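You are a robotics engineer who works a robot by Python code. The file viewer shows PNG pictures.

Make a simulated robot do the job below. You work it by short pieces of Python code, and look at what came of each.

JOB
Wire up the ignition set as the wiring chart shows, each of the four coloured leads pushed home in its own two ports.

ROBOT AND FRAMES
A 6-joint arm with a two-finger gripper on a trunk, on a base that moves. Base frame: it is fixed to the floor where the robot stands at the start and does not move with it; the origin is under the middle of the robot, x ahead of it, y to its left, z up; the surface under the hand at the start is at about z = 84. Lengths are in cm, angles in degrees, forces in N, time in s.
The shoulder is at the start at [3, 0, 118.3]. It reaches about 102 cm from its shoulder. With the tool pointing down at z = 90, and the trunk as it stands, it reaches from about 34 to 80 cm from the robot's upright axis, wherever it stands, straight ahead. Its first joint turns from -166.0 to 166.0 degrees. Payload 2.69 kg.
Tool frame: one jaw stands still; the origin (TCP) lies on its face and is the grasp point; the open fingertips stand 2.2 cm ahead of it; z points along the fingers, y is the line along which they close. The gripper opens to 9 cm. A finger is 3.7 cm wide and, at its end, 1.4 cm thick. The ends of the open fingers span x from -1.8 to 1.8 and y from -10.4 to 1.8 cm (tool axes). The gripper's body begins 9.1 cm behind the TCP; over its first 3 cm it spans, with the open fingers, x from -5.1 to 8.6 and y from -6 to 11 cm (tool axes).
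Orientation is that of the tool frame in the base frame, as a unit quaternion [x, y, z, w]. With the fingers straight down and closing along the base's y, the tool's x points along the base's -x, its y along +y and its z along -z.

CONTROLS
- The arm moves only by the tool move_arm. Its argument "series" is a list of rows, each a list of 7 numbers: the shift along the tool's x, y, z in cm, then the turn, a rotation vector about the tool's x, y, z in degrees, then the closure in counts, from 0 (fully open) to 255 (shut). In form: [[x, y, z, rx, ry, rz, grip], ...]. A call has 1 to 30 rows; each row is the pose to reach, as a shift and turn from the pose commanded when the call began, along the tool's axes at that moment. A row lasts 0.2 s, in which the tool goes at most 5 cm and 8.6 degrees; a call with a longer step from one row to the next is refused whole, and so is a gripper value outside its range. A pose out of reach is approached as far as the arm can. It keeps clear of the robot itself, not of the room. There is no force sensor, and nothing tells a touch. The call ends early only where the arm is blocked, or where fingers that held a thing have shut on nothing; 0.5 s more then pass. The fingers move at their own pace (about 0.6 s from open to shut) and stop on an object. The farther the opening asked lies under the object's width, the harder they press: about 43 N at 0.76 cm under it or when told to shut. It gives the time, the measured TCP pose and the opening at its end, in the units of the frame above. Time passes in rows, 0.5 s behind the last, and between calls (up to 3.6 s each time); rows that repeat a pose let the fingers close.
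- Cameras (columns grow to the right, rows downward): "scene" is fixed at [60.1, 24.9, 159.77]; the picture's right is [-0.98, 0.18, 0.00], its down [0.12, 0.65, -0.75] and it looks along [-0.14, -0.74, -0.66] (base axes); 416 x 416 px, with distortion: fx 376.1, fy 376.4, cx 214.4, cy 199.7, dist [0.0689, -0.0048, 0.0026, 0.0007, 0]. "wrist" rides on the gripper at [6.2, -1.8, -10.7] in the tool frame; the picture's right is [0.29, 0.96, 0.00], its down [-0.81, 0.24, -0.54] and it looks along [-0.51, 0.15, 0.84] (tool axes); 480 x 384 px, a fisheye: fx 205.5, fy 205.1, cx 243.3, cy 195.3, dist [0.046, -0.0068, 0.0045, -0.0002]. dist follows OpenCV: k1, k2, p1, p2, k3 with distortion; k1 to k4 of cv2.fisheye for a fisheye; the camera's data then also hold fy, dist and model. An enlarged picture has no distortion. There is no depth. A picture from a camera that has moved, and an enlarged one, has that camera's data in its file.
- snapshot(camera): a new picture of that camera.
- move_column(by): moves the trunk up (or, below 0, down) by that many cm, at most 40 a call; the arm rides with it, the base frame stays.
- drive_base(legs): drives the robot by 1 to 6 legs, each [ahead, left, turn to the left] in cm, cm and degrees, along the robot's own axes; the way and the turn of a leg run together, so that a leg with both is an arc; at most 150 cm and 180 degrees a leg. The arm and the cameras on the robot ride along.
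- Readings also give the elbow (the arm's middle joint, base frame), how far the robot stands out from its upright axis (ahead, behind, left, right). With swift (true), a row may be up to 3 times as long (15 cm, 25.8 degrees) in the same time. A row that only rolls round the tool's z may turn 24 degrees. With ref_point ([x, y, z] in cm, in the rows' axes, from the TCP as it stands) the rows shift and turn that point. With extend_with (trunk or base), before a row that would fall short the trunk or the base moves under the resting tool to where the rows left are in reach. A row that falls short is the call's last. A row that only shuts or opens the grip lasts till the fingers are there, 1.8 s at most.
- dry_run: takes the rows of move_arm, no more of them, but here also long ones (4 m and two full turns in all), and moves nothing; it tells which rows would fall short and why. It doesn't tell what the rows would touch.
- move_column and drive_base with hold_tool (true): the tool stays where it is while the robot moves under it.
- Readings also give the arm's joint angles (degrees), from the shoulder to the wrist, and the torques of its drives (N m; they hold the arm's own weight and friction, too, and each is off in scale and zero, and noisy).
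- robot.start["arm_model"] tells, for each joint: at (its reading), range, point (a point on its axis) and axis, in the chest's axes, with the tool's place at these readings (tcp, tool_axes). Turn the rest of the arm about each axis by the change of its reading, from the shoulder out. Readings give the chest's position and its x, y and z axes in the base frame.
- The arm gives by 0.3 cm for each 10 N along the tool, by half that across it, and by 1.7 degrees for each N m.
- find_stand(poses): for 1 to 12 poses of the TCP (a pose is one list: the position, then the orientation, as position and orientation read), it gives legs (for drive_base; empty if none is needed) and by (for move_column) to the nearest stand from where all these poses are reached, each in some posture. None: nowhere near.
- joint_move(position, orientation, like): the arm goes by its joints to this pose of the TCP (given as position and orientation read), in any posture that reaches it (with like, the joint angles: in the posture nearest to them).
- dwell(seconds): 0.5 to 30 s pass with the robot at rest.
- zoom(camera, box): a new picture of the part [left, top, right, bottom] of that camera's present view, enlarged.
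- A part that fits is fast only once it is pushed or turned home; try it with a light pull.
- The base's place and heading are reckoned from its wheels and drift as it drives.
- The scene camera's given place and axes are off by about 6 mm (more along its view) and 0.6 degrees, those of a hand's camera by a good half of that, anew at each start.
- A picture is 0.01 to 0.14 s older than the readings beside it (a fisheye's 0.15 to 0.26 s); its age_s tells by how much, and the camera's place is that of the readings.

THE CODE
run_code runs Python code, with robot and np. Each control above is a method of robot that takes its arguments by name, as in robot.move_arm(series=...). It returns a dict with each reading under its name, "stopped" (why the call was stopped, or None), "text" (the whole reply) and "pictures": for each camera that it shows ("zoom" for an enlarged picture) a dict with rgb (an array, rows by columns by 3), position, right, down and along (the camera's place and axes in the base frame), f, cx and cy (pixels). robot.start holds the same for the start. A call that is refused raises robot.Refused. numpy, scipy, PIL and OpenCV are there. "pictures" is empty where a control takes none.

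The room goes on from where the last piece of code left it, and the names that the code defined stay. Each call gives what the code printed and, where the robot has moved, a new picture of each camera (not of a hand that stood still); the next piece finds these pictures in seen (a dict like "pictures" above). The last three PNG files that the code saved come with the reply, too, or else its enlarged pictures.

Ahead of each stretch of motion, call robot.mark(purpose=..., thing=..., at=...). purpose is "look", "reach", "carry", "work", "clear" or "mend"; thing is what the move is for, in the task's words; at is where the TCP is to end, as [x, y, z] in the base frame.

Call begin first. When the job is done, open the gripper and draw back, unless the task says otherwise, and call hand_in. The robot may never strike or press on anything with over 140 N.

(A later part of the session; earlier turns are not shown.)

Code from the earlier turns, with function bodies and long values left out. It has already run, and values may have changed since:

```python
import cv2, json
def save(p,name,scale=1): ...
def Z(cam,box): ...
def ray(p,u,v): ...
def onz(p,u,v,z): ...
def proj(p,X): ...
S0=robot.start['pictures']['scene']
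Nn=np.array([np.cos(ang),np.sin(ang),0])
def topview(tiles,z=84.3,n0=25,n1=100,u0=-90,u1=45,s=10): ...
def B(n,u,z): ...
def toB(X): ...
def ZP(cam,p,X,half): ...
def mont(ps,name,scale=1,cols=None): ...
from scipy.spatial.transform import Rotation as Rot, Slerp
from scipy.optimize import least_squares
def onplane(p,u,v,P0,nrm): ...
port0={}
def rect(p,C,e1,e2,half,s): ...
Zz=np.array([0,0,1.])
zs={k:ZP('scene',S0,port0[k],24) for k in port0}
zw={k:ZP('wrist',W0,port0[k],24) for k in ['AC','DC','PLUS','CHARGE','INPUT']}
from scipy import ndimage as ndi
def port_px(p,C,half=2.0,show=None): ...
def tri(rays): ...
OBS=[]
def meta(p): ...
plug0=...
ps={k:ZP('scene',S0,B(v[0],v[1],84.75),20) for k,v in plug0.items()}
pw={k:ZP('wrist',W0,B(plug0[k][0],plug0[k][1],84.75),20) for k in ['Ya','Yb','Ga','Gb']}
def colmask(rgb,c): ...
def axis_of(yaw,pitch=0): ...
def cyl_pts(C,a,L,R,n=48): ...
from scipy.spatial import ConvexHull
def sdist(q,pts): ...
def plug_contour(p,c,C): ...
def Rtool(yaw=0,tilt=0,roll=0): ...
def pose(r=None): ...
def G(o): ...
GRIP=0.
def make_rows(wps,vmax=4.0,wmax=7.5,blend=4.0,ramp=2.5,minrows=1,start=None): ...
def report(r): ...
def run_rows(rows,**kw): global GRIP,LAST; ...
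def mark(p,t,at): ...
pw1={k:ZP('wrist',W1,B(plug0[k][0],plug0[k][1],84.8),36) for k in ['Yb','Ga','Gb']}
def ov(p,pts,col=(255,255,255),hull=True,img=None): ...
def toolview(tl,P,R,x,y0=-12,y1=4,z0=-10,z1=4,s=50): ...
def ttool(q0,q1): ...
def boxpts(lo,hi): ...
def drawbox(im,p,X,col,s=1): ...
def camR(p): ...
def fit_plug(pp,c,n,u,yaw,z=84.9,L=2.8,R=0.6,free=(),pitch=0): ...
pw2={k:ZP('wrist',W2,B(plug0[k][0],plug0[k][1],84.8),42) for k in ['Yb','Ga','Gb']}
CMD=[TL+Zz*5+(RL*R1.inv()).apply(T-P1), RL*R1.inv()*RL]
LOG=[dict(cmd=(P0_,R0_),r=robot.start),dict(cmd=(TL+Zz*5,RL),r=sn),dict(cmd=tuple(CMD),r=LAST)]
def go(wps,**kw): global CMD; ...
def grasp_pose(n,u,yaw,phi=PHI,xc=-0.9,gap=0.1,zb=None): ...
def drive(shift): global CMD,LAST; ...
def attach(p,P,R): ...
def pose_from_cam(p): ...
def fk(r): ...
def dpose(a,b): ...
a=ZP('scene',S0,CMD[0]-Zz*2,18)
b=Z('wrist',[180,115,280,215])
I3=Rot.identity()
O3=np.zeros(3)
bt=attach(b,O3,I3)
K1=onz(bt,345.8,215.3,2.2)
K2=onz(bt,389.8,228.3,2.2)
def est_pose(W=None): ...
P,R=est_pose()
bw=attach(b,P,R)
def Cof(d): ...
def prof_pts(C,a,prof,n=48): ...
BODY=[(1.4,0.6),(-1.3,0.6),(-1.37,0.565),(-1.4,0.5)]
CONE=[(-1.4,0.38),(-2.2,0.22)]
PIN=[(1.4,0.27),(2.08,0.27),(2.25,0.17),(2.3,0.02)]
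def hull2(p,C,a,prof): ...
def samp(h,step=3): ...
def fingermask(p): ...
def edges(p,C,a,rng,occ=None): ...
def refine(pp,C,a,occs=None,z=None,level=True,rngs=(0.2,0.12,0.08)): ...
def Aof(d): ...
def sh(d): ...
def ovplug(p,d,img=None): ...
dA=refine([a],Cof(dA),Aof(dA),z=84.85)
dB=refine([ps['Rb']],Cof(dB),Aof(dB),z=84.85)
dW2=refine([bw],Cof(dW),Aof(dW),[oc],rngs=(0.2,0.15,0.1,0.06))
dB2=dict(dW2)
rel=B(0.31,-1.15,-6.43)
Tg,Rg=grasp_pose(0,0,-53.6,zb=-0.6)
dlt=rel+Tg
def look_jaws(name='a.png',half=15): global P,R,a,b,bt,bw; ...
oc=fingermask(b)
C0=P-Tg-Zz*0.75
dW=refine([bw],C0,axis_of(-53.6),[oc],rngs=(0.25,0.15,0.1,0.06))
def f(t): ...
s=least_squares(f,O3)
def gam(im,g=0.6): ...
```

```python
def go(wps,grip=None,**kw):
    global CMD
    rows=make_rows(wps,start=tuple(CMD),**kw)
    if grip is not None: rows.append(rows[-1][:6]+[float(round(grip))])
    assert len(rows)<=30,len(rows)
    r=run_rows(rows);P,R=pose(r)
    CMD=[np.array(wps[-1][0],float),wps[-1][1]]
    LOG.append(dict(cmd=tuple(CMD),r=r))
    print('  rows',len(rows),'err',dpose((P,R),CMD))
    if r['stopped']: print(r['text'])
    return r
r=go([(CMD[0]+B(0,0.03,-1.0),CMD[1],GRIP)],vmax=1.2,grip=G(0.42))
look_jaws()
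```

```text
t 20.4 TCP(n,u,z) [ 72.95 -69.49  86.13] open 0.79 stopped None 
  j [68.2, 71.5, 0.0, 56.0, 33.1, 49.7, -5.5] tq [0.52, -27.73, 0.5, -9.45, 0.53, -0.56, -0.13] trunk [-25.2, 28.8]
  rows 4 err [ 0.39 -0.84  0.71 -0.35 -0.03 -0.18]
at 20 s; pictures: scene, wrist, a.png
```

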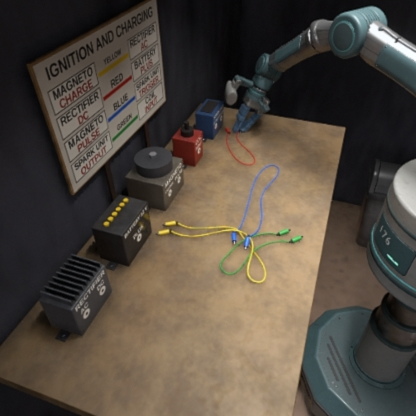

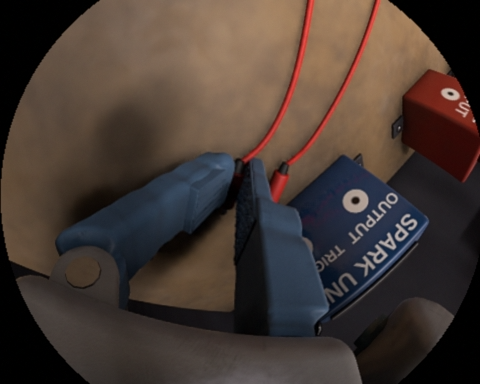

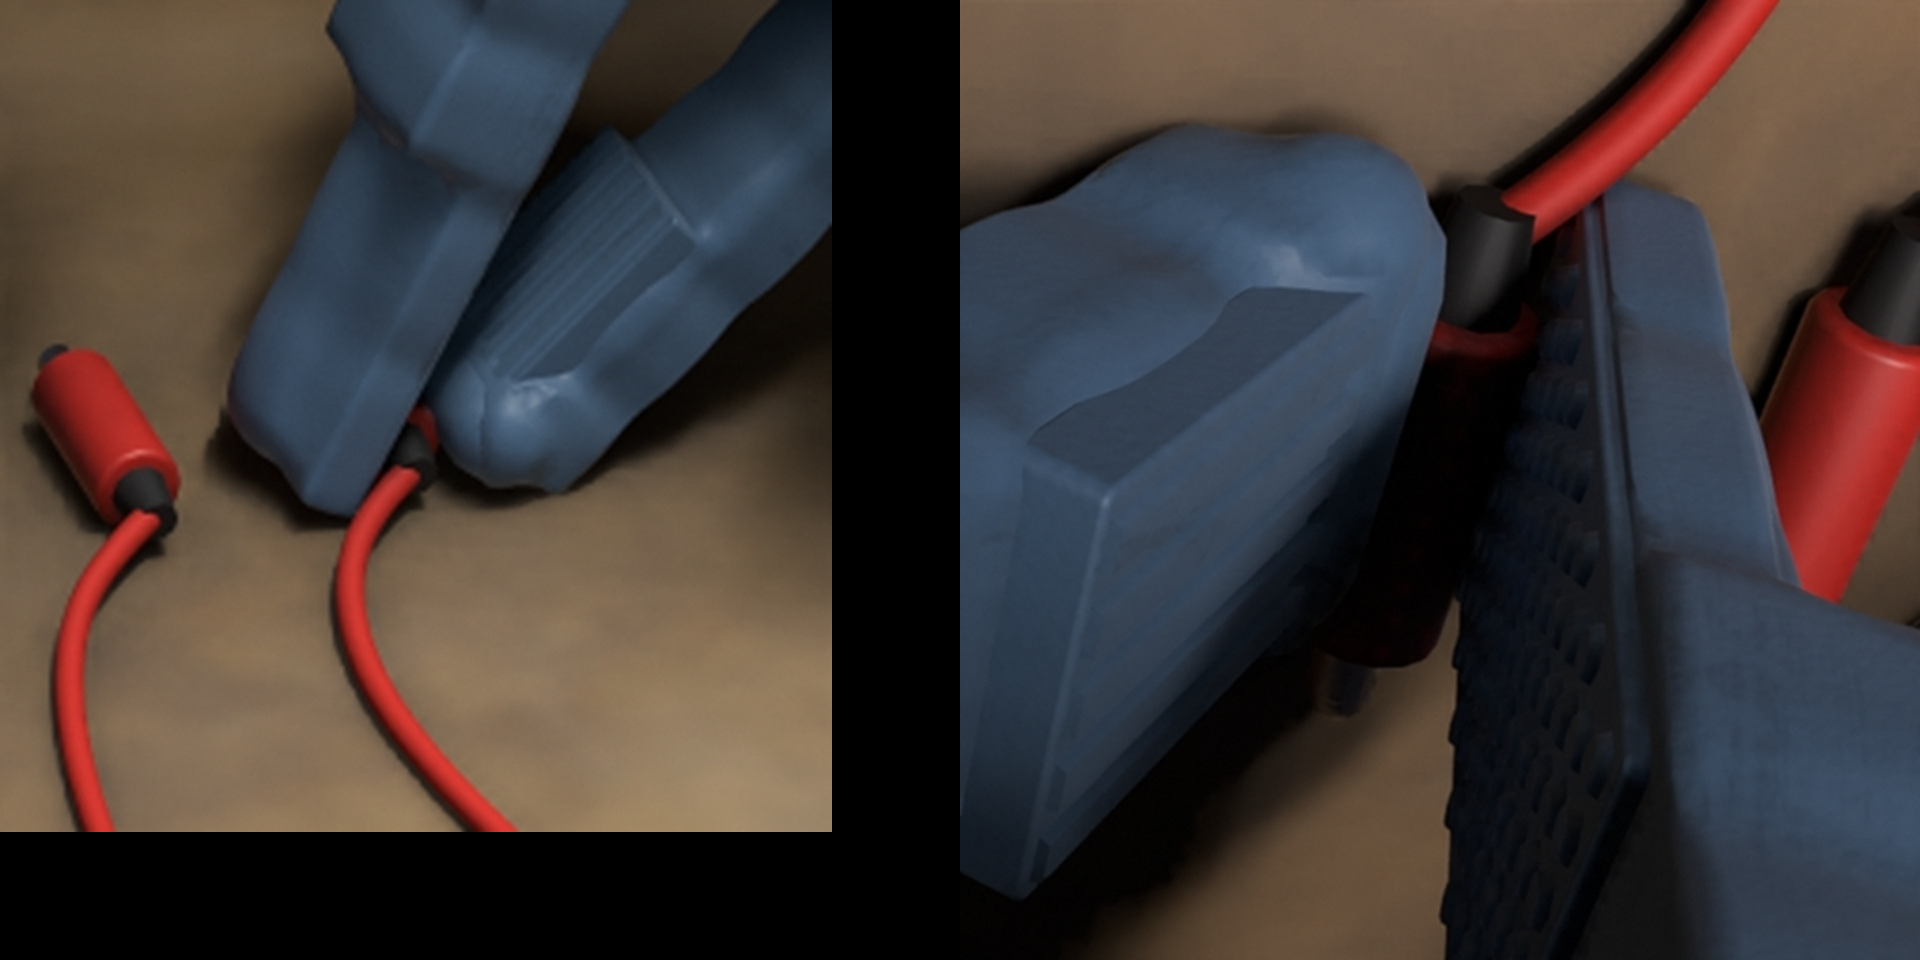

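```python
print(sh(refine([bw],P+R.apply([-0.85,-0.6,1.35]),R.apply([-1,0,0]),[fingermask(b)])))
mark('carry','first plug of the red lead',B(77.6,13.3,89.9))
r=go([(CMD[0]+B(-0.5,0,5),CMD[1],GRIP),(B(66,-62,114),Rtool(-25,0,12),GRIP),(B(60,-54,137),Rtool(0,0,0),GRIP)],vmax=3.0,ramp=4)
look_jaws()
```

```text
{'n': 73.353, 'u': -70.11, 'z': 84.717, 'yaw': -54.124, 'pitch': 0.192, 'res': 0.011, 'N': 83.0}
t 25.3 TCP(n,u,z) [ 60.1  -54.4  137.22] open 0.79 stopped None 
  j [54.3, 23.8, 0.0, 60.8, -0.2, 95.1, -23.8] tq [0.26, -20.47, 0.08, -12.19, 0.17, 0.01, 0.04] trunk [-25.2, 28.8]
  rows 22 err [ 0.1  -0.4   0.22 -0.19 -0.17 -0.3 ]
at 26 s; pictures: scene, wrist, a.png
```

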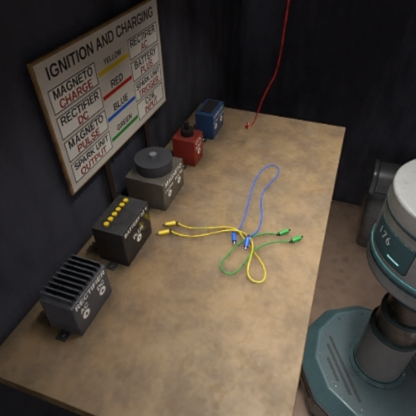

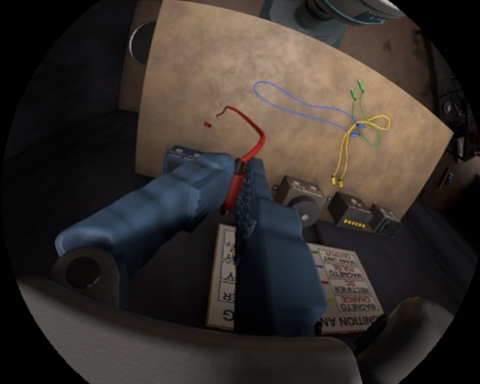

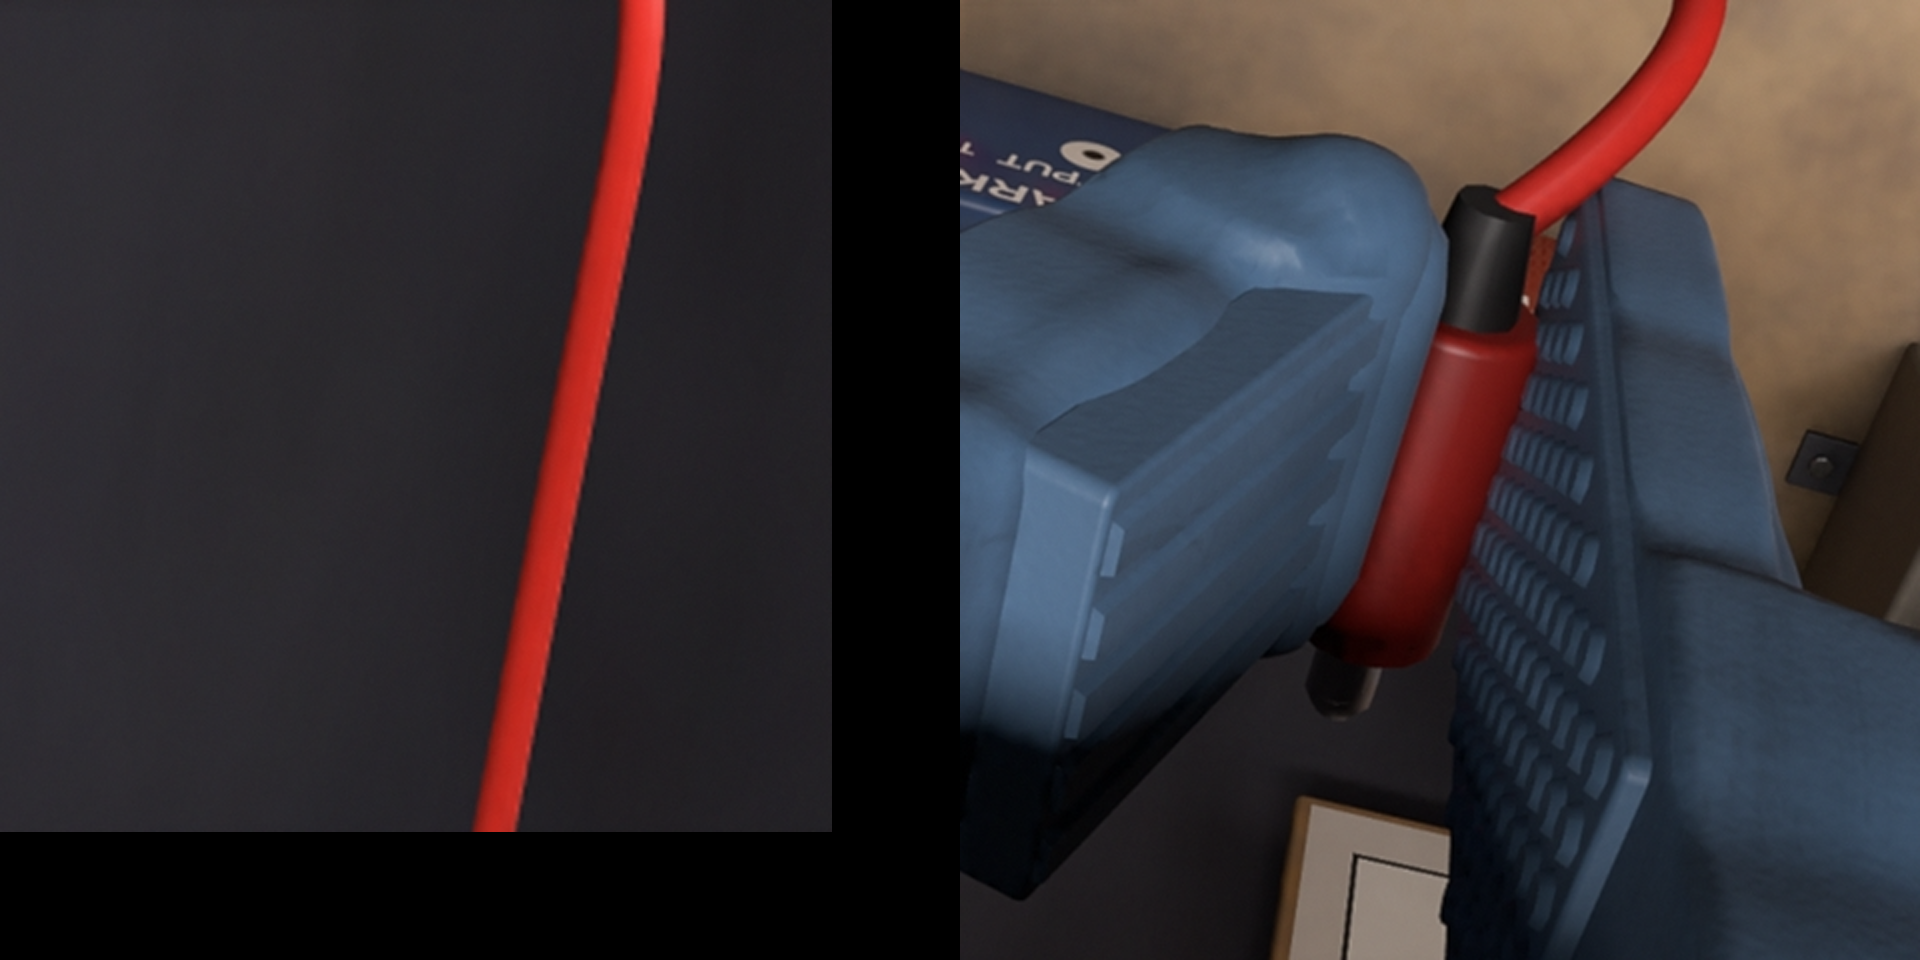

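```python
W3=seen['wrist'];S3=seen['scene']
X,e=tri([ray(S3,247,126),ray(W3,208,124)]);print(toB(X),e)
z1=Z('scene',[215,80,295,160]);z2=Z('wrist',[190,90,260,160]);z3=Z('wrist',[330,95,400,165]);z3s=ZP('scene',S0,B(55,-14,84.5),25)
mont([z1,z2,z3,z3s],'a.png',1.5,2)
for k in ('AC','DC','PLUS','CHARGE','PULSE','TRIGGER'):
    zc=ZP('wrist',W3,port0[k],20);q,Pp,dia=port_px(zc,port0[k],2.5);print(k,toB(Pp).round(2),round(dia,2));OBS.append(dict(cam='wrist',p=meta(zc),q=q,name=k,stand=1))
RV=Rtool(0,0,0)
def inhand(b,guess=(-0.85,-0.55,1.3),name=None):
    p=attach(b,O3,RV);d=refine([p],RV.apply(guess),Nn,[fingermask(b)],rngs=(0.15,0.1,0.06))
    if name: mont([gam(ovplug(p,d))],name,2)
    return RV.inv().apply(Cof(d)),RV.inv().apply(Aof(d)),d
ch,ah,d=inhand(b,name='b.png');print(ch,ah,sh(d))
```

```text
[ 68.14171026 -62.13794134  91.63530684] [0.301, 0.301]
AC [80.   16.83 89.52] 0.63
DC [80.   11.11 89.46] 0.64
PLUS [80.   -5.27 89.16] 0.65
CHARGE [ 80.   -23.46  88.82] 0.67
PULSE [ 80.   -29.96  88.72] 0.67
TRIGGER [ 80.   -69.61  88.01] 0.69
[-0.82863696 -0.55331105  1.36332982] [-0.99971031 -0.02406875  0.        ] {'n': 0.829, 'u': -0.553, 'z': -1.363, 'yaw': -1.379, 'pitch': 0.0, 'res': 0.003, 'N': 34.0}
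at 32 s; pictures: a.png, b.png
```

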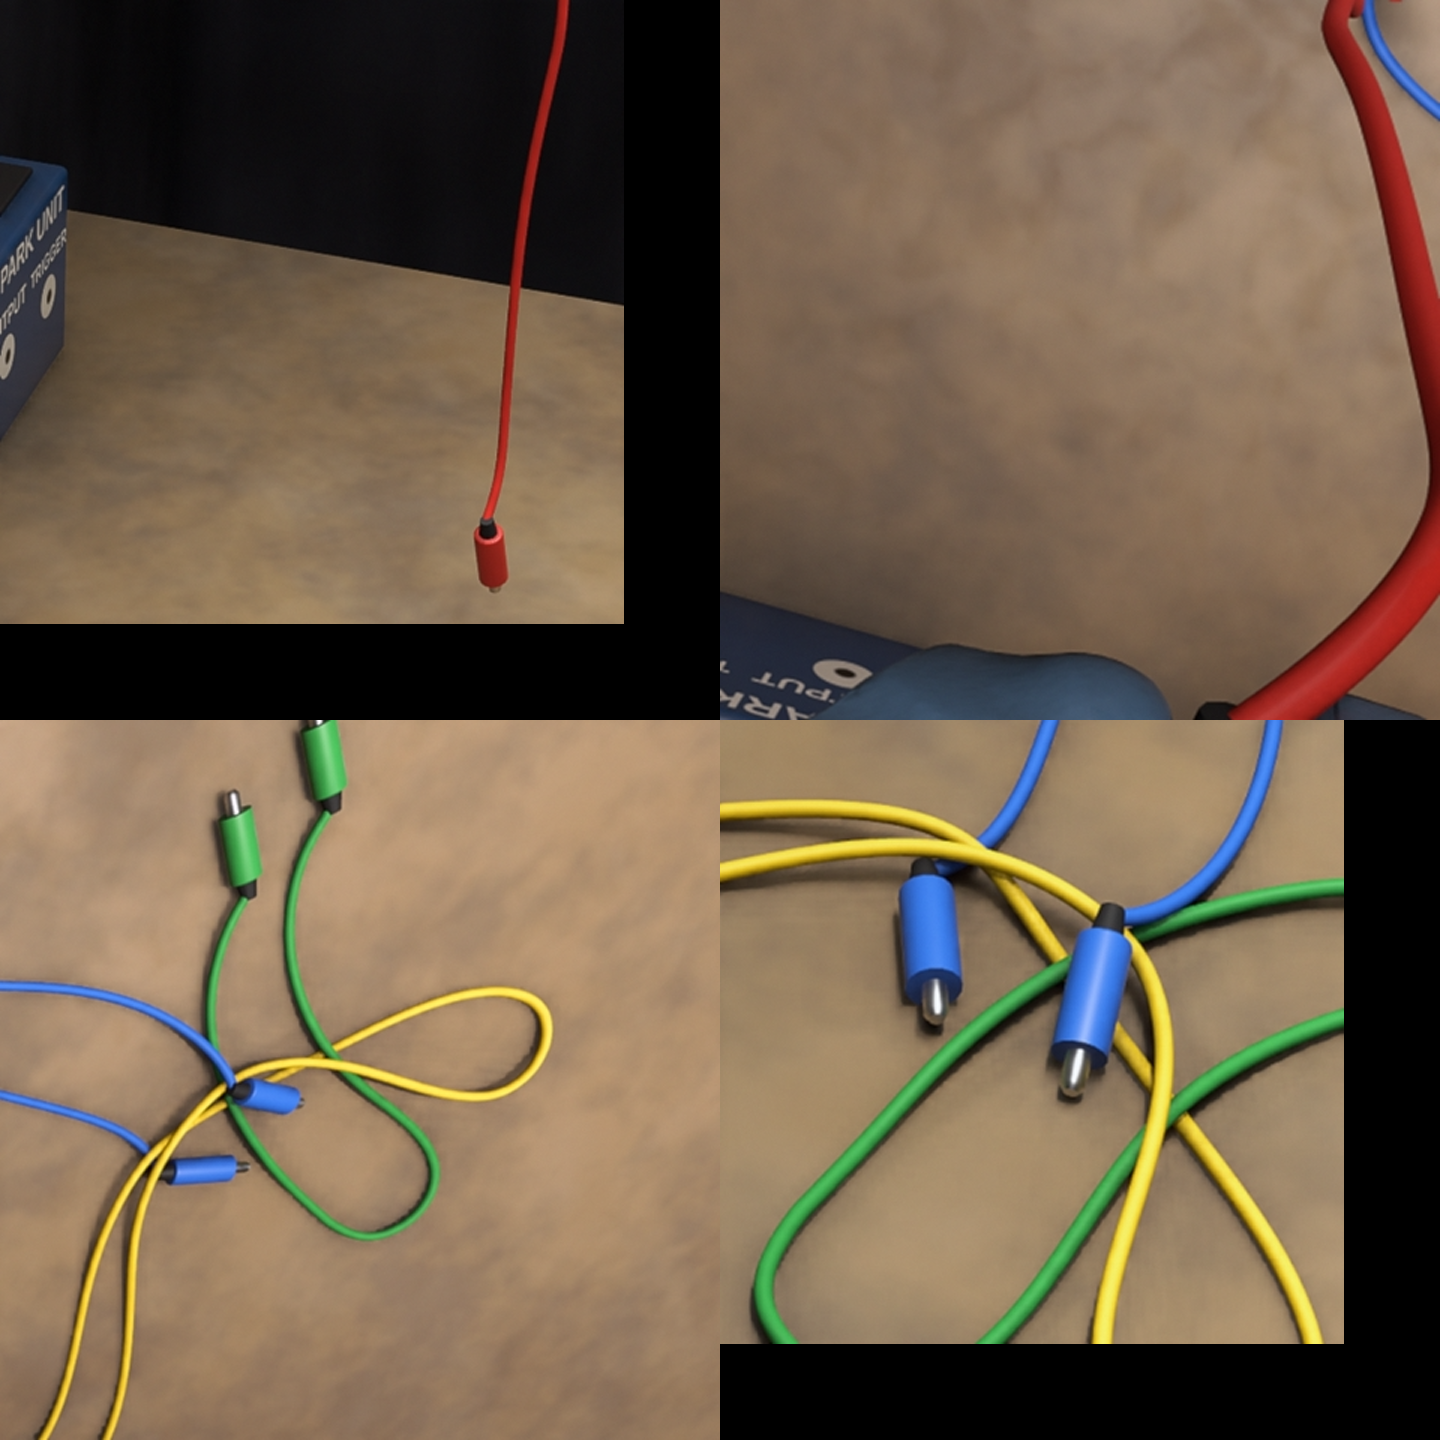

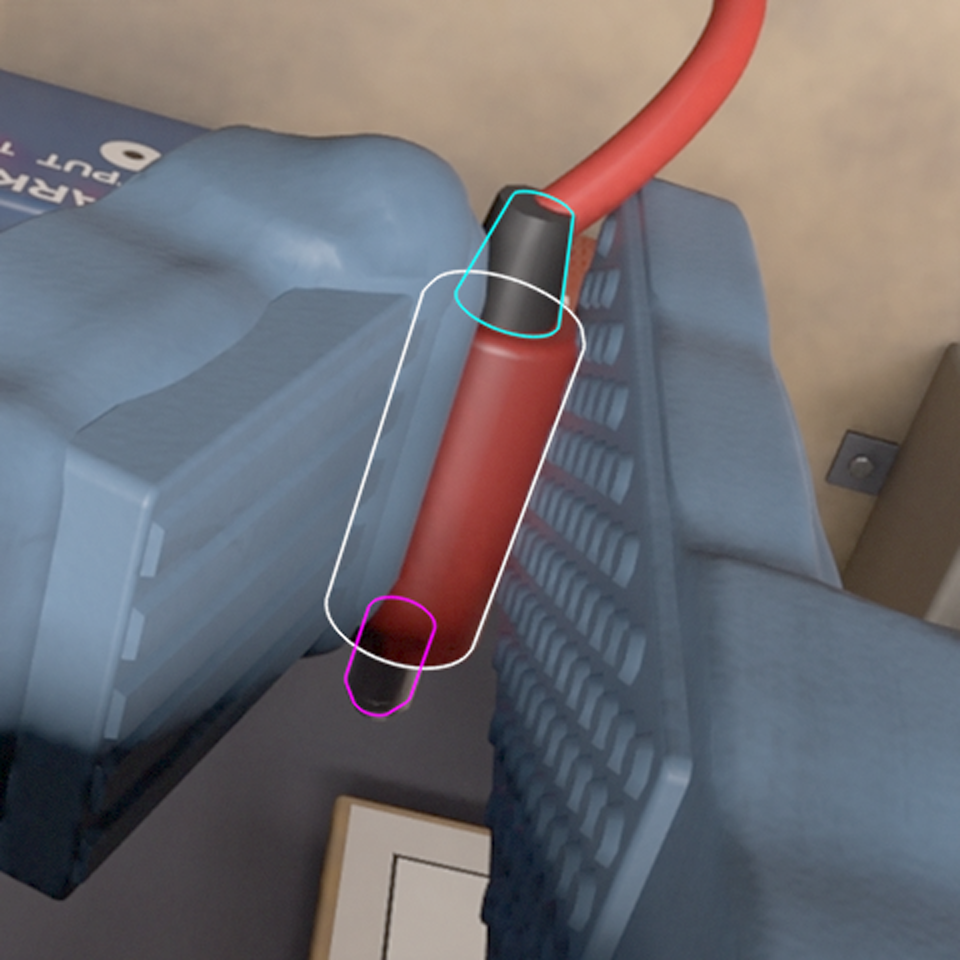

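```python
PN=list(port0)
def bundle(verbose=True):
    obs=[o for o in OBS if o['name'] in PN or o['name'] in ('Ga0','Gb0','Ya0','Yb0')]
    extra=sorted({o['name'] for o in obs}-set(PN))
    views=sorted({(o['stand'],)+tuple(o['p']['position']) for o in obs if o['cam']=='wrist'})
    ns=max(o['stand'] for o in obs)
    nr=[]
    for o in obs:
        p=o['p'];_,d=ray(p,*o['q']);nr.append(camR(p).T@d)
    def unpack(x):
        i=0;out={}
        for k,n in (('line',3),('u',8),('sc',6),('mt',6),('st',3*ns),('v',6*len(views)),('ex',2*len(extra)+1)): out[k]=x[i:i+n];i+=n
        return out
    def pts(u):
        n0,dl,z=u['line'];D={k:B(n0+np.radians(dl)*(uu+25),uu,z) for k,uu in zip(PN,u['u'])}
        for i,k in enumerate(extra): D[k]=B(u['ex'][2*i],u['ex'][2*i+1],u['ex'][-1])
        return D
    def toodo(u,s,X):
        if s==0: return X
        t=u['st'][3*s-3:3*s];c=B(80,-25,0)
        return c+Rot.from_euler('z',t[2],degrees=True).apply(X-c)+B(t[0],t[1],0)
    def f(x):
        u=unpack(x);D=pts(u);res=[]
        for o,d in zip(obs,nr):
            p=o['p'];M=camR(p)
            if o['cam']=='scene': e=u['sc'];X=D[o['name']]
            else:
                i=views.index((o['stand'],)+tuple(p['position']));e=u['mt']+u['v'][6*i:6*i+6];X=toodo(u,o['stand'],D[o['name']])
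            c=Rot.from_rotvec(np.radians(e[3:])).inv().apply(M.T@(X-p['position'])-e[:3])
            res+=list(np.cross(c,d)/(0.025 if o['name'] in PN else 0.07))
        res+=list(u['sc']/0.5)+list(u['mt']/0.25)+list((u['v'].reshape(-1,6)/[.12,.12,.12,.15,.15,.15]).ravel())+list(u['st']/2)
        return np.array(res)
    x0=np.r_[80,0,88.5,[toB(port0[k])[1] for k in PN],np.zeros(12+3*ns+6*len(views)),np.ravel([plug0[k[:2]][:2] for k in extra]),84.8]
    s=least_squares(f,x0,loss='soft_l1');u=unpack(s.x);D=pts(u)
    if verbose:
        for k in ('line','u','sc','mt','st'): print(k,u[k].round(2))
        print('plug z',u['ex'][-1].round(2),'max res',abs(s.fun).max().round(1),'last view',u['v'][-6:].round(2))
    return {k:toodo(u,ns,D[k]) for k in PN},(u['st'][-1] if ns else 0)-u['line'][1],u
PORT,FY,U=bundle();print(FY,{k:toB(v).round(2).tolist() for k,v in PORT.items()})
print('bench corners',toB(onz(W3,453,131,84.2)).round(1),toB(onz(W3,163,0,84.2)).round(1))
z1=Z('scene',[250,120,300,170]);z2=Z('wrist',[225,65,285,125]);mont([z1,z2],'a.png',1)
```

```text
line [79.63  0.16 88.22]
u [ 18.79  12.78  -4.26 -23.   -29.62 -46.36 -63.39 -69.42]
sc [-0.14  0.02 -0.07 -0.15  0.19  0.03]
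mt [ 0.02 -0.21 -0.08  0.12  0.22  0.01]
st [ 0.23  0.02 -0.28]
plug z 84.36 max res 1.5 last view [ 0.03 -0.01 -0.07  0.02  0.05 -0.01]
-0.44009461599592437 {'AC': [80.19, 18.82, 88.22], 'DC': [80.14, 12.8, 88.22], 'PLUS': [80.01, -4.23, 88.22], 'CHARGE': [79.87, -22.98, 88.22], 'PULSE': [79.82, -29.6, 88.22], 'INPUT': [79.69, -46.34, 88.22], 'OUTPUT': [79.56, -63.36, 88.22], 'TRIGGER': [79.51, -69.39, 88.22]}
bench corners [35.6 31.9 84.2] [ 35.5 -85.7  84.2]
at 32 s; pictures: a.png
```

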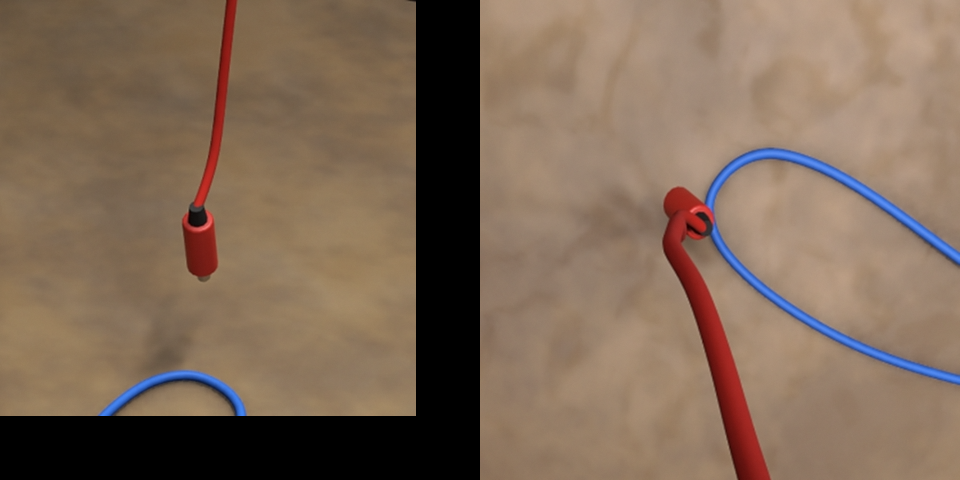

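```python
X,e=tri([ray(z1,201,248),ray(z2,205,210)]);print('hanging',toB(X),e)
assert X[2]>89.5
r=drive(B(0.7,25.5,0))
```

```text
hanging [ 56.00074815 -53.58898332  89.60637864] [0.036, 0.036]
t 34.0 TCP(n,u,z) [ 60.7  -29.05 137.24] open 0.79 stopped None 
  j [54.2, 23.8, 0.0, 60.8, -0.2, 95.1, -23.8] tq [1.25, -20.67, 0.14, -11.83, -0.02, -0.12, -0.12] trunk [-25.2, 28.8]
  base [ 5.63 -6.89  0.  ] -0.1 err [-0.1  -0.18  0.24] [-0.25  0.05  0.11]
at 34 s; pictures: scene, wrist
```

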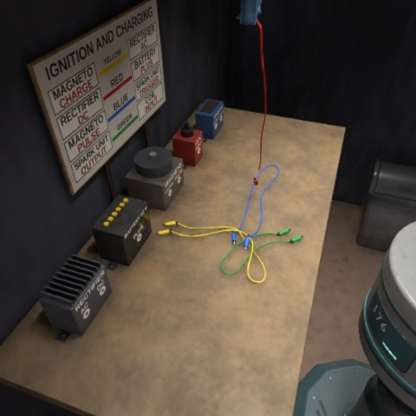

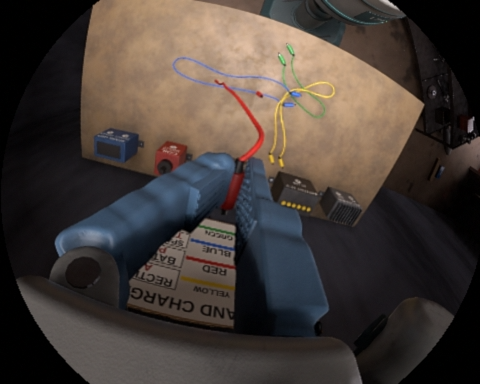

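```python
STAND=2
def see_ports(names,half=20,W=None):
    W=W or seen['wrist']
    for k in names:
        zc=ZP('wrist',W,PORT[k],half);q,Pp,dia=port_px(zc,PORT[k],2.5);print(k,toB(Pp).round(2),round(dia,2))
        if 0.6<dia<0.78: OBS.append(dict(cam='wrist',p=meta(zc),q=q,name=k,stand=STAND))
see_ports(('AC','DC','PLUS','INPUT','OUTPUT','TRIGGER'))
PORT,FY,U=bundle();print(FY,{k:toB(v).round(2).tolist() for k,v in PORT.items()})
assert abs(FY)<2 and abs(toB(PORT['DC'])[0]-80)<1.5
def ins_pose(port,gap,roll=0):
    R=Rtool(FY,0,roll)
    return PORT[port]-axis_of(FY)*gap-R.apply(ch+np.array([-2.3,0,0])),R
OFF=B(0,-0.2,0.22)
Ti,Ri=ins_pose('DC',1.5);print(toB(Ti))
mark('carry','first plug of the red lead',ins_pose('DC',-0.9)[0])
r=go([(B(64,4,137),Ri,GRIP),(B(63,15,120),Ri,GRIP),(B(67,20,104),Ri,GRIP),(Ti-OFF+B(-1.5,1,3),Ri,GRIP),(Ti-OFF,Ri,GRIP)],vmax=4.0,ramp=6.5,blend=6)
```

```text
AC [80.19 17.78 89.55] 0.65
DC [80.14 11.89 89.55] 0.65
PLUS [80.01 -4.76 89.52] 0.66
INPUT [ 79.69 -46.03  89.48] 0.67
OUTPUT [ 79.56 -62.75  89.48] 0.67
TRIGGER [ 79.51 -68.7   89.42] 0.67
line [79.64  0.17 88.21]
u [ 18.8   12.79  -4.25 -23.   -29.62 -46.36 -63.39 -69.41]
sc [-0.16  0.01 -0.09 -0.16  0.2   0.04]
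mt [ 0.02 -0.22 -0.08  0.12  0.21  0.01]
st [ 0.22  0.02 -0.27  0.31  0.13 -0.24]
plug z 84.35 max res 1.5 last view [-0.   -0.    0.    0.02 -0.04 -0.03]
-0.41172393399994245 {'AC': [80.26, 18.94, 88.21], 'DC': [80.22, 12.92, 88.21], 'PLUS': [80.1, -4.12, 88.21], 'CHARGE': [79.96, -22.86, 88.21], 'PULSE': [79.92, -29.48, 88.21], 'INPUT': [79.8, -46.22, 88.21], 'OUTPUT': [79.67, -63.25, 88.21], 'TRIGGER': [79.63, -69.28, 88.21]}
[75.59650971 13.50765249 89.57197601]
t 45.2 TCP(n,u,z) [75.59 13.17 89.46] open 0.79 stopped None 
  j [14.3, 61.9, 0.0, 66.7, -0.2, 51.2, 16.3] tq [0.65, -28.67, 0.13, -10.78, 0.02, -0.12, 0.06] trunk [-25.2, 28.8]
  rows 29 err [-0.   -0.54  0.11 -0.25  0.05  0.22]
at 45 s; pictures: scene, wrist, 139_zoom.png, 140_zoom.png, 141_zoom.png
```

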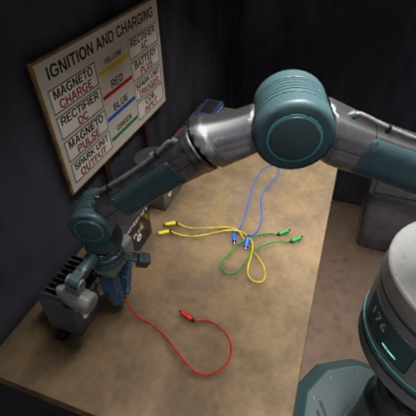

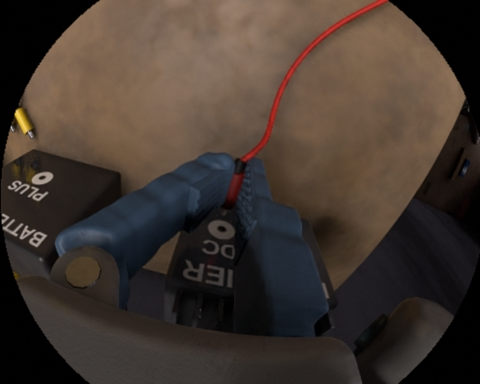

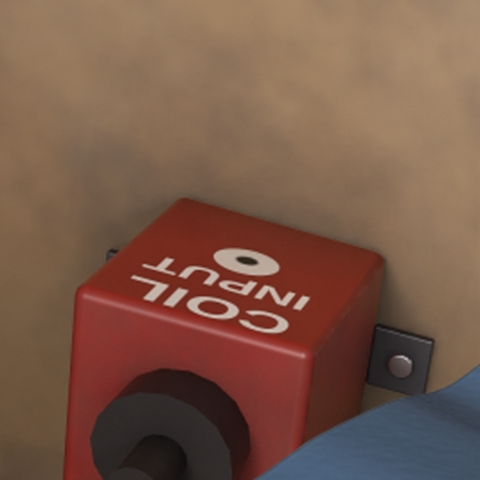

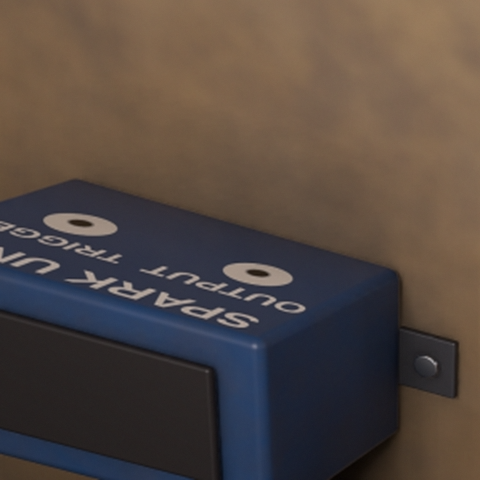

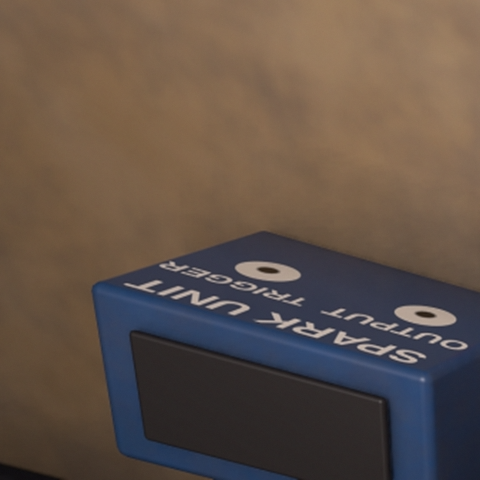

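```python
import os,glob
print(sorted(f for f in os.listdir('.') if 'wrist' in f))
def ring(p,C,fy=0):
    e1=-np.cross(Zz,axis_of(fy))
    im,_=rect(p,C,e1,-Zz,1.6,60);g=cv2.GaussianBlur(im.astype(np.float32).mean(2),(0,0),0.8)
    th=np.linspace(0,2*np.pi,120,endpoint=False);rr=np.arange(0.85,1.3,0.004)
    v=ndi.map_coordinates(g,[96+60*np.outer(np.sin(th),rr),96+60*np.outer(np.cos(th),rr)],order=3)
    dv=-np.gradient(v,axis=1);re=rr[dv.argmax(1)];k=dv.max(1)>0.4*np.median(dv.max(1))
    pts=np.stack([re*np.cos(th),re*np.sin(th)],1)[k]
    s=least_squares(lambda x:np.hypot((pts[:,0]-x[0])/x[2],(pts[:,1]-x[1])/x[3])-1,[0,0,1.05,1.05],loss='soft_l1',f_scale=0.01)
    s=least_squares(lambda x:np.hypot((pts[:,0]-x[0])/x[2],(pts[:,1]-x[1])/x[3])-1,s.x,loss='cauchy',f_scale=0.005)
    return s.x,np.median(abs(s.fun))
def corr(p,e):
    q=dict(p);M=camR(p);q['position']=p['position']+M@e[:3];M=M@Rot.from_rotvec(np.radians(e[3:])).as_matrix();q['right'],q['down'],q['along']=M.T;return q
PW={k:B(U['line'][0]+np.radians(U['line'][1])*(uu+25),uu,U['line'][2]) for k,uu in zip(PN,U['u'])}
for k in ('AC','DC','PLUS','INPUT'): print(k,ring(corr(zs[k],U['sc']),PW[k])[0].round(3),ring(corr(zw[k],U['mt']),PW[k])[0].round(3))
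W4=seen['wrist']
see_ports(('DC','PLUS'),half=32)
PORT,FY,U=bundle();print(FY,toB(PORT['DC']))
b=Z('wrist',[180,150,280,250]);P,R=est_pose(b);bw=attach(b,P,R)
ch,ah,d=inhand(b,name='b.png');print(ch,ah,sh(d))
q,Pp,dia=port_px(bw,PORT['DC']);x,res=ring(bw,Pp,FY);print(toB(Pp),x,res,'cam',toB(bw['position']),'TCP',toB(P))
o=OBS[-1];_,d2=ray(attach(o['p'],P,R),*o['q']);o1,d1=ray(bw,*q)
v=d1/-d1[2]-d2/-d2[2];h=np.linalg.norm(PORT['DC']-PORT['PLUS'])/np.linalg.norm(v);print('two-port',h,toB(o1+h*d1/-d1[2]),toB(v*h))
print('pin tip',toB(P+R.apply(ch+2.3*ah)))
```

```text
[]
AC [-0.03  -0.048  1.073  1.066] [ 0.082 -0.206  1.069  1.064]
DC [-0.037 -0.082  1.061  1.061] [ 0.092 -0.195  1.06   1.062]
PLUS [-0.049 -0.067  1.068  1.065] [ 0.032 -0.173  1.06   1.061]
INPUT [-0.087 -0.07   1.069  1.064] [-0.061 -0.119  1.064  1.065]
DC [80.22 12.95 87.97] 0.7
PLUS [80.1  -4.83 87.98] 0.72
line [7.961e+01 1.000e-02 8.828e+01]
u [ 18.81  12.8   -4.2  -22.9  -29.5  -46.21 -63.2  -69.21]
sc [ 0.01  0.01  0.08 -0.16  0.09 -0.08]
mt [-0.05 -0.17 -0.07  0.27  0.37 -0.12]
st [ 0.01 -0.16 -0.25 -0.07  0.08 -0.16]
plug z 84.41 max res 1.5 last view [-0.03  0.03  0.13 -0.01  0.03 -0.03]
-0.17001403307487867 [79.64690388 12.883069   88.27559558]
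[-0.1672311  -0.62806451  0.47479487] [-0.99752295 -0.07034172  0.        ] {'n': 0.167, 'u': -0.628, 'z': -0.475, 'yaw': -4.034, 'pitch': 0.0, 'res': 0.004, 'N': 29.0}
[79.64690388 12.82002862 88.65660549] [ 0.01573131 -0.04492241  1.03163787  1.02668008] 0.00229841956465493 cam [ 69.28077372  11.46637077 100.20164768] TCP [75.50588272 13.2114528  89.50382984]
two-port 11.727074962011672 [79.81034853 12.84137199 88.47457272] [ 0.08111837 17.00387414  0.        ]
pin tip [77.9639785  12.40957567 89.03138808]
at 45 s; pictures: b.png
```

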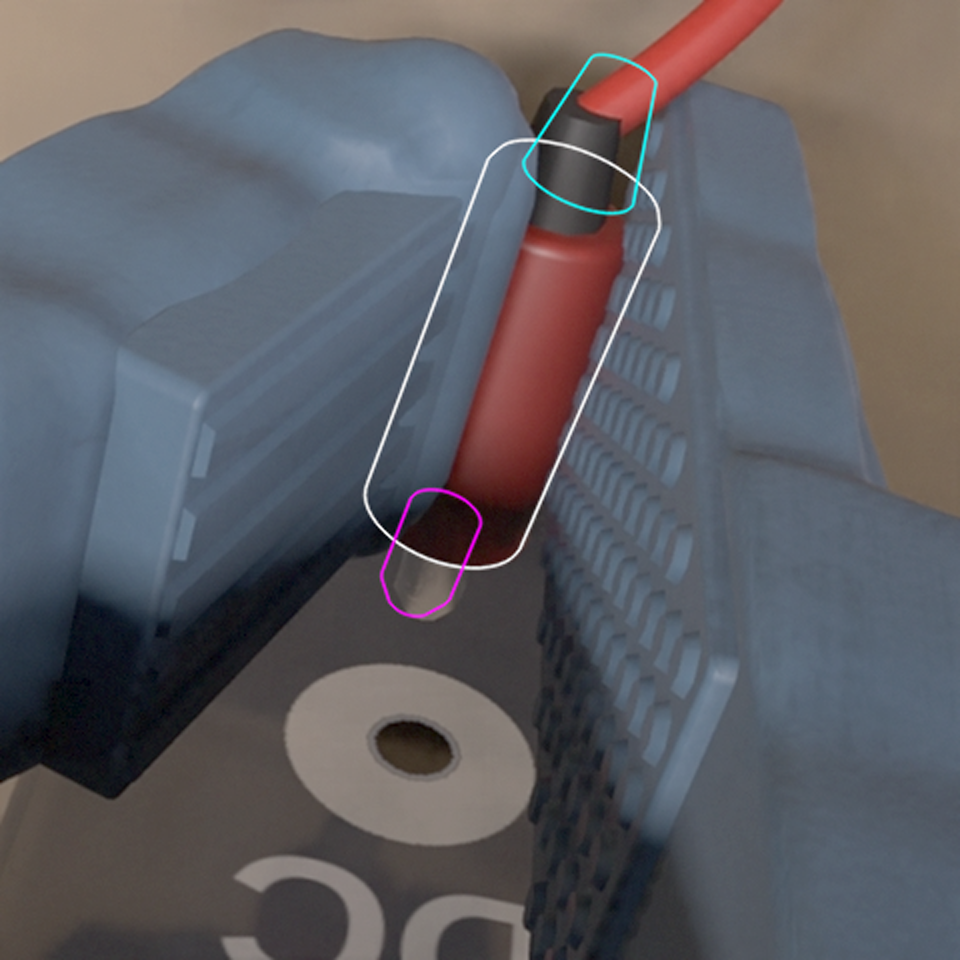

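```python
KS=1.009
BODY=[(s_*KS,r_*KS) for s_,r_ in [(1.4,0.605),(-1.3,0.605),(-1.37,0.565),(-1.4,0.5)]]
CONE=[(s_*KS,r_*KS) for s_,r_ in [(-1.4,0.365),(-2.19,0.225)]]
PIN=[(s_*KS,r_*KS) for s_,r_ in [(1.4,0.27),(2.1,0.27),(2.25,0.18),(2.3,0.02)]]
def inhand(b,guess=(-0.85,-0.58,1.33),name=None,freez=True,rngs=(0.2,0.1,0.05)):
    p=attach(b,O3,I3);x=np.array(guess,float);ax=np.array([-1.,0,0])
    im=cv2.GaussianBlur((np.asarray(b['rgb']).astype(np.float32)/255)**0.7,(0,0),0.8)
    def arc(s_,r_,t0,t1,n=20):
        t=np.radians(np.linspace(t0,t1,n));return np.stack([np.full(n,-s_),r_*np.sin(t),-r_*np.cos(t)],1)
    sc=p['f']/14
    for rng in rngs:
        PP=prof_pts(O3,ax,PIN,96);q=proj(p,x+PP);hv=ConvexHull(q).vertices;hv=np.roll(hv,-np.argmax(PP[hv,0]));tip=PP[hv][PP[hv,0]<-2.0]
        curves=[arc(CONE[0][0],CONE[0][1],-15,60),arc(BODY[0][0],BODY[0][1],-20,70,30),tip,np.stack([np.linspace(-1.3,1.2,20),np.full(20,0.608),np.full(20,-0.09)],1)]
        M=[];E=[];Nr=[];ID=[]
        for ci,c in enumerate(curves):
            q=proj(p,x+c);t=np.gradient(q,axis=0);t/=np.linalg.norm(t,axis=1)[:,None];ns=np.stack([t[:,1],-t[:,0]],1)
            tt=np.arange(-rng*sc,rng*sc,0.2);X=q[:,None]+ns[:,None]*tt[None,:,None]
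            v=np.stack([ndi.map_coordinates(im[...,k],[X[...,1],X[...,0]],order=3,mode='nearest') for k in range(3)],-1)
            j=np.linalg.norm(np.gradient(v,axis=1),axis=2).argmax(1)
            M.append(c);E.append(q+ns*tt[j][:,None]);Nr.append(ns);ID+=[ci]*len(c)
        M,E,Nr,ID=np.vstack(M),np.vstack(E),np.vstack(Nr),np.array(ID);idx=[0,1,2] if freez else [0,1]
        def f(y):
            xx=x.copy();xx[idx]=y;return ((proj(p,xx+M)-E)*Nr).sum(1)/sc
        s=least_squares(f,x[idx],loss='soft_l1',f_scale=0.01);x[idx]=s.x
    print('in hand',x.round(3),[round(float(np.median(abs(s.fun[ID==i]))),3) for i in range(4)])
    if name:
        img=None
        for pr,col in ((BODY,(255,255,255)),(CONE,(0,255,255)),(PIN,(255,0,255))): img=ov(p,prof_pts(x,ax,pr),col,img=img)
        mont([gam(img)],name,2)
    return x
bz=Z('wrist',[195,150,265,220])
ch=inhand(b);ch=inhand(bz,name='b.png');ah=np.array([-1.,0,0])
def port_rel(b,k,P,R,RR=1.063):
    bw=attach(b,P,R);q,Pp,dia=port_px(bw,PORT[k],1.8);x,res=ring(bw,Pp,FY)
    e1=-np.cross(Zz,axis_of(FY));C=Pp+x[0]*e1-x[1]*Zz;o=bw['position'];C=o+(C-o)*RR/((x[2]+x[3])/2)
    print(k,'ring',x.round(3),round(res,4),'centre',toB(C).round(2));return C
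C=port_rel(b,'DC',P,R);print('port - pin tip',toB(C-P-R.apply(ch+2.32*ah)).round(2))
```

```text
in hand [-0.853 -0.591  1.393] [0.008, 0.019, 0.009, 0.01]
in hand [-0.853 -0.581  1.387] [0.007, 0.02, 0.007, 0.006]
DC ring [ 0.016 -0.045  1.032  1.027] 0.0023 centre [79.99 12.85 88.32]
port - pin tip [1.31 0.24 0.2 ]
at 45 s; pictures: b.png
```

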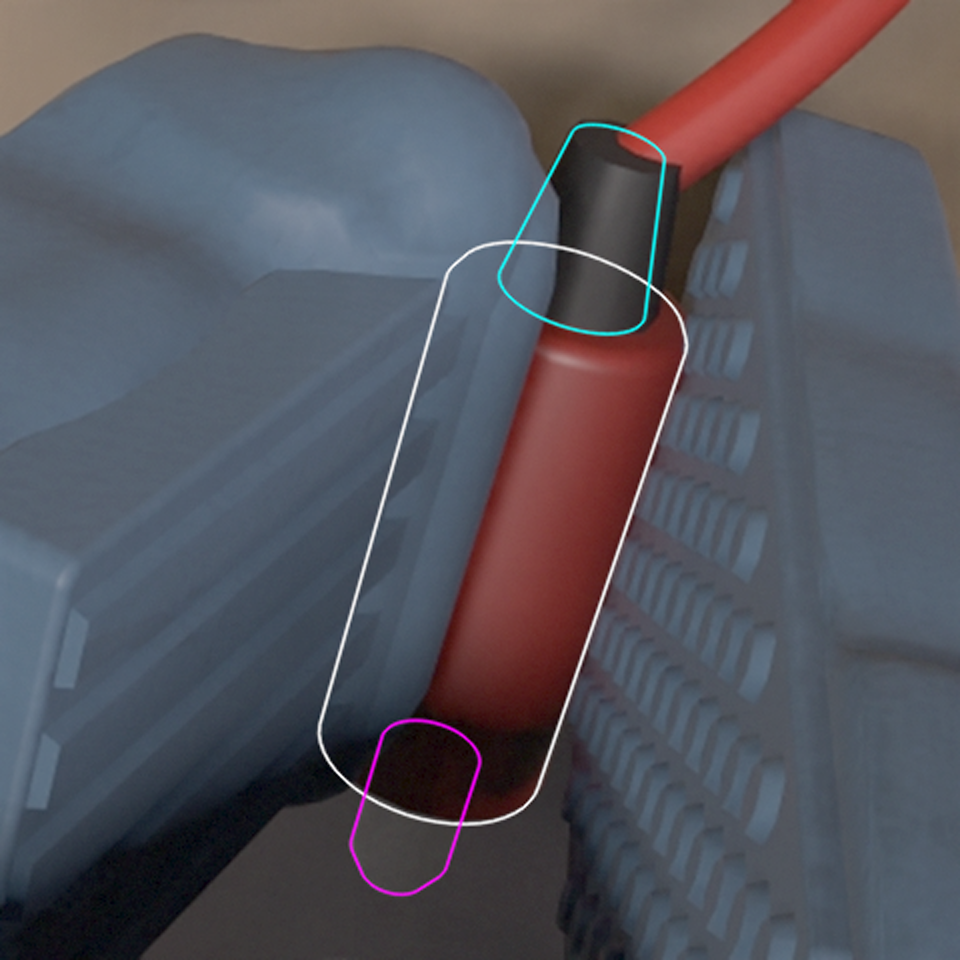

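```python
r=go([(CMD[0]+B(1.1,0.24,0.19),CMD[1],GRIP)],vmax=1.0)
def look_port(k,name='a.png',scene=False):
    global b,P,R,ch,dv
    b=Z('wrist',[190,150,275,235]);P,R=est_pose(b)
    c2=inhand(b,ch);C=port_rel(b,k,P,R);dv=C-P-R.apply(ch+2.32*ah);print('TCP',toB(P).round(2),'port - pin tip',toB(dv).round(2))
    mont([gam(b['rgb'])]+([gam(ZP('scene',S0,PW[k]-Nn*1.5,15)['rgb'],0.7)] if scene else []),name,2)
look_port('DC')
```

```text
t 46.1 TCP(n,u,z) [76.78 13.55 89.59] open 0.79 stopped None 
  j [14.4, 63.6, 0.0, 62.7, -0.2, 53.5, 16.2] tq [1.73, -29.87, 0.0, -11.78, 0.07, -0.18, -0.09] trunk [-25.2, 28.8]
  rows 3 err [ 0.09 -0.4   0.05 -0.25  0.05  0.22]
in hand [-0.851 -0.58   1.385] [0.006, 0.024, 0.007, 0.009]
DC ring [-0.059 -0.076  0.995  0.999] 0.004 centre [80.25 12.88 88.26]
TCP [76.83 13.46 89.58] port - pin tip [0.25 0.02 0.06]
at 46 s; pictures: scene, wrist, a.png
```

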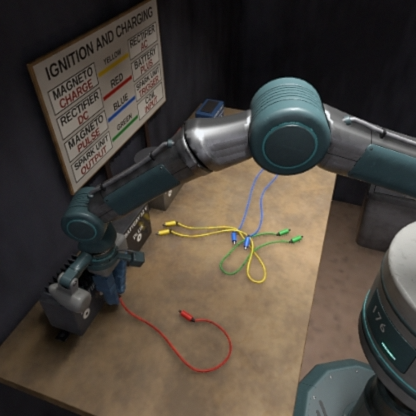

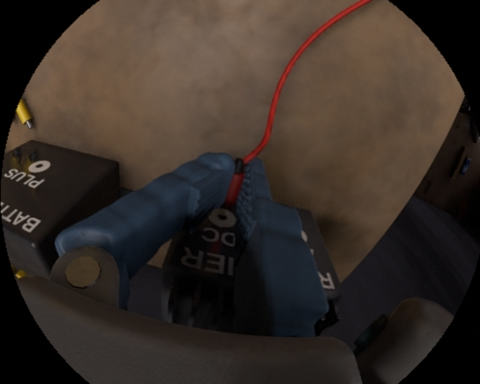

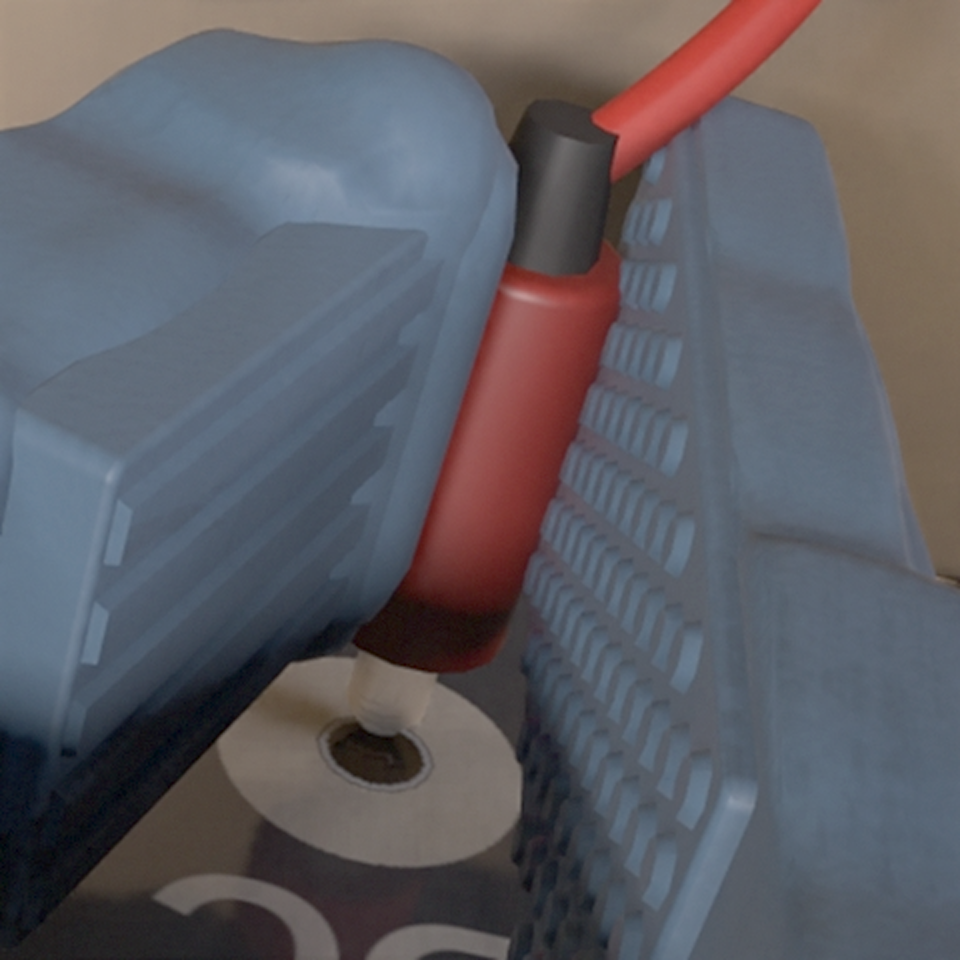

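```python
mark('work','first plug of the red lead',P+Nn*1.2)
r=go([(CMD[0]+B(1.4,0.02,0.03),CMD[1],GRIP)],vmax=0.45,ramp=1.5)
look_port('DC')
```

```text
t 47.6 TCP(n,u,z) [78.07 13.55 89.61] open 0.34 stopped None 
  j [14.7, 65.8, 0.0, 58.0, -0.1, 56.2, 15.9] tq [1.94, -31.26, -0.6, -12.53, -0.27, -1.29, -0.08] trunk [-25.2, 28.8]
  rows 5 err [-0.03 -0.42  0.04 -0.17  0.19  0.11]
in hand [-0.691 -0.6    1.057] [0.037, 0.032, 0.012, 0.017]
DC ring [0.072 0.087 1.141 1.051] 0.0966 centre [79.41 12.97 89.94]
TCP [78.07 13.51 89.6 ] port - pin tip [-1.82  0.06  1.74]
at 48 s; pictures: scene, wrist, a.png
```

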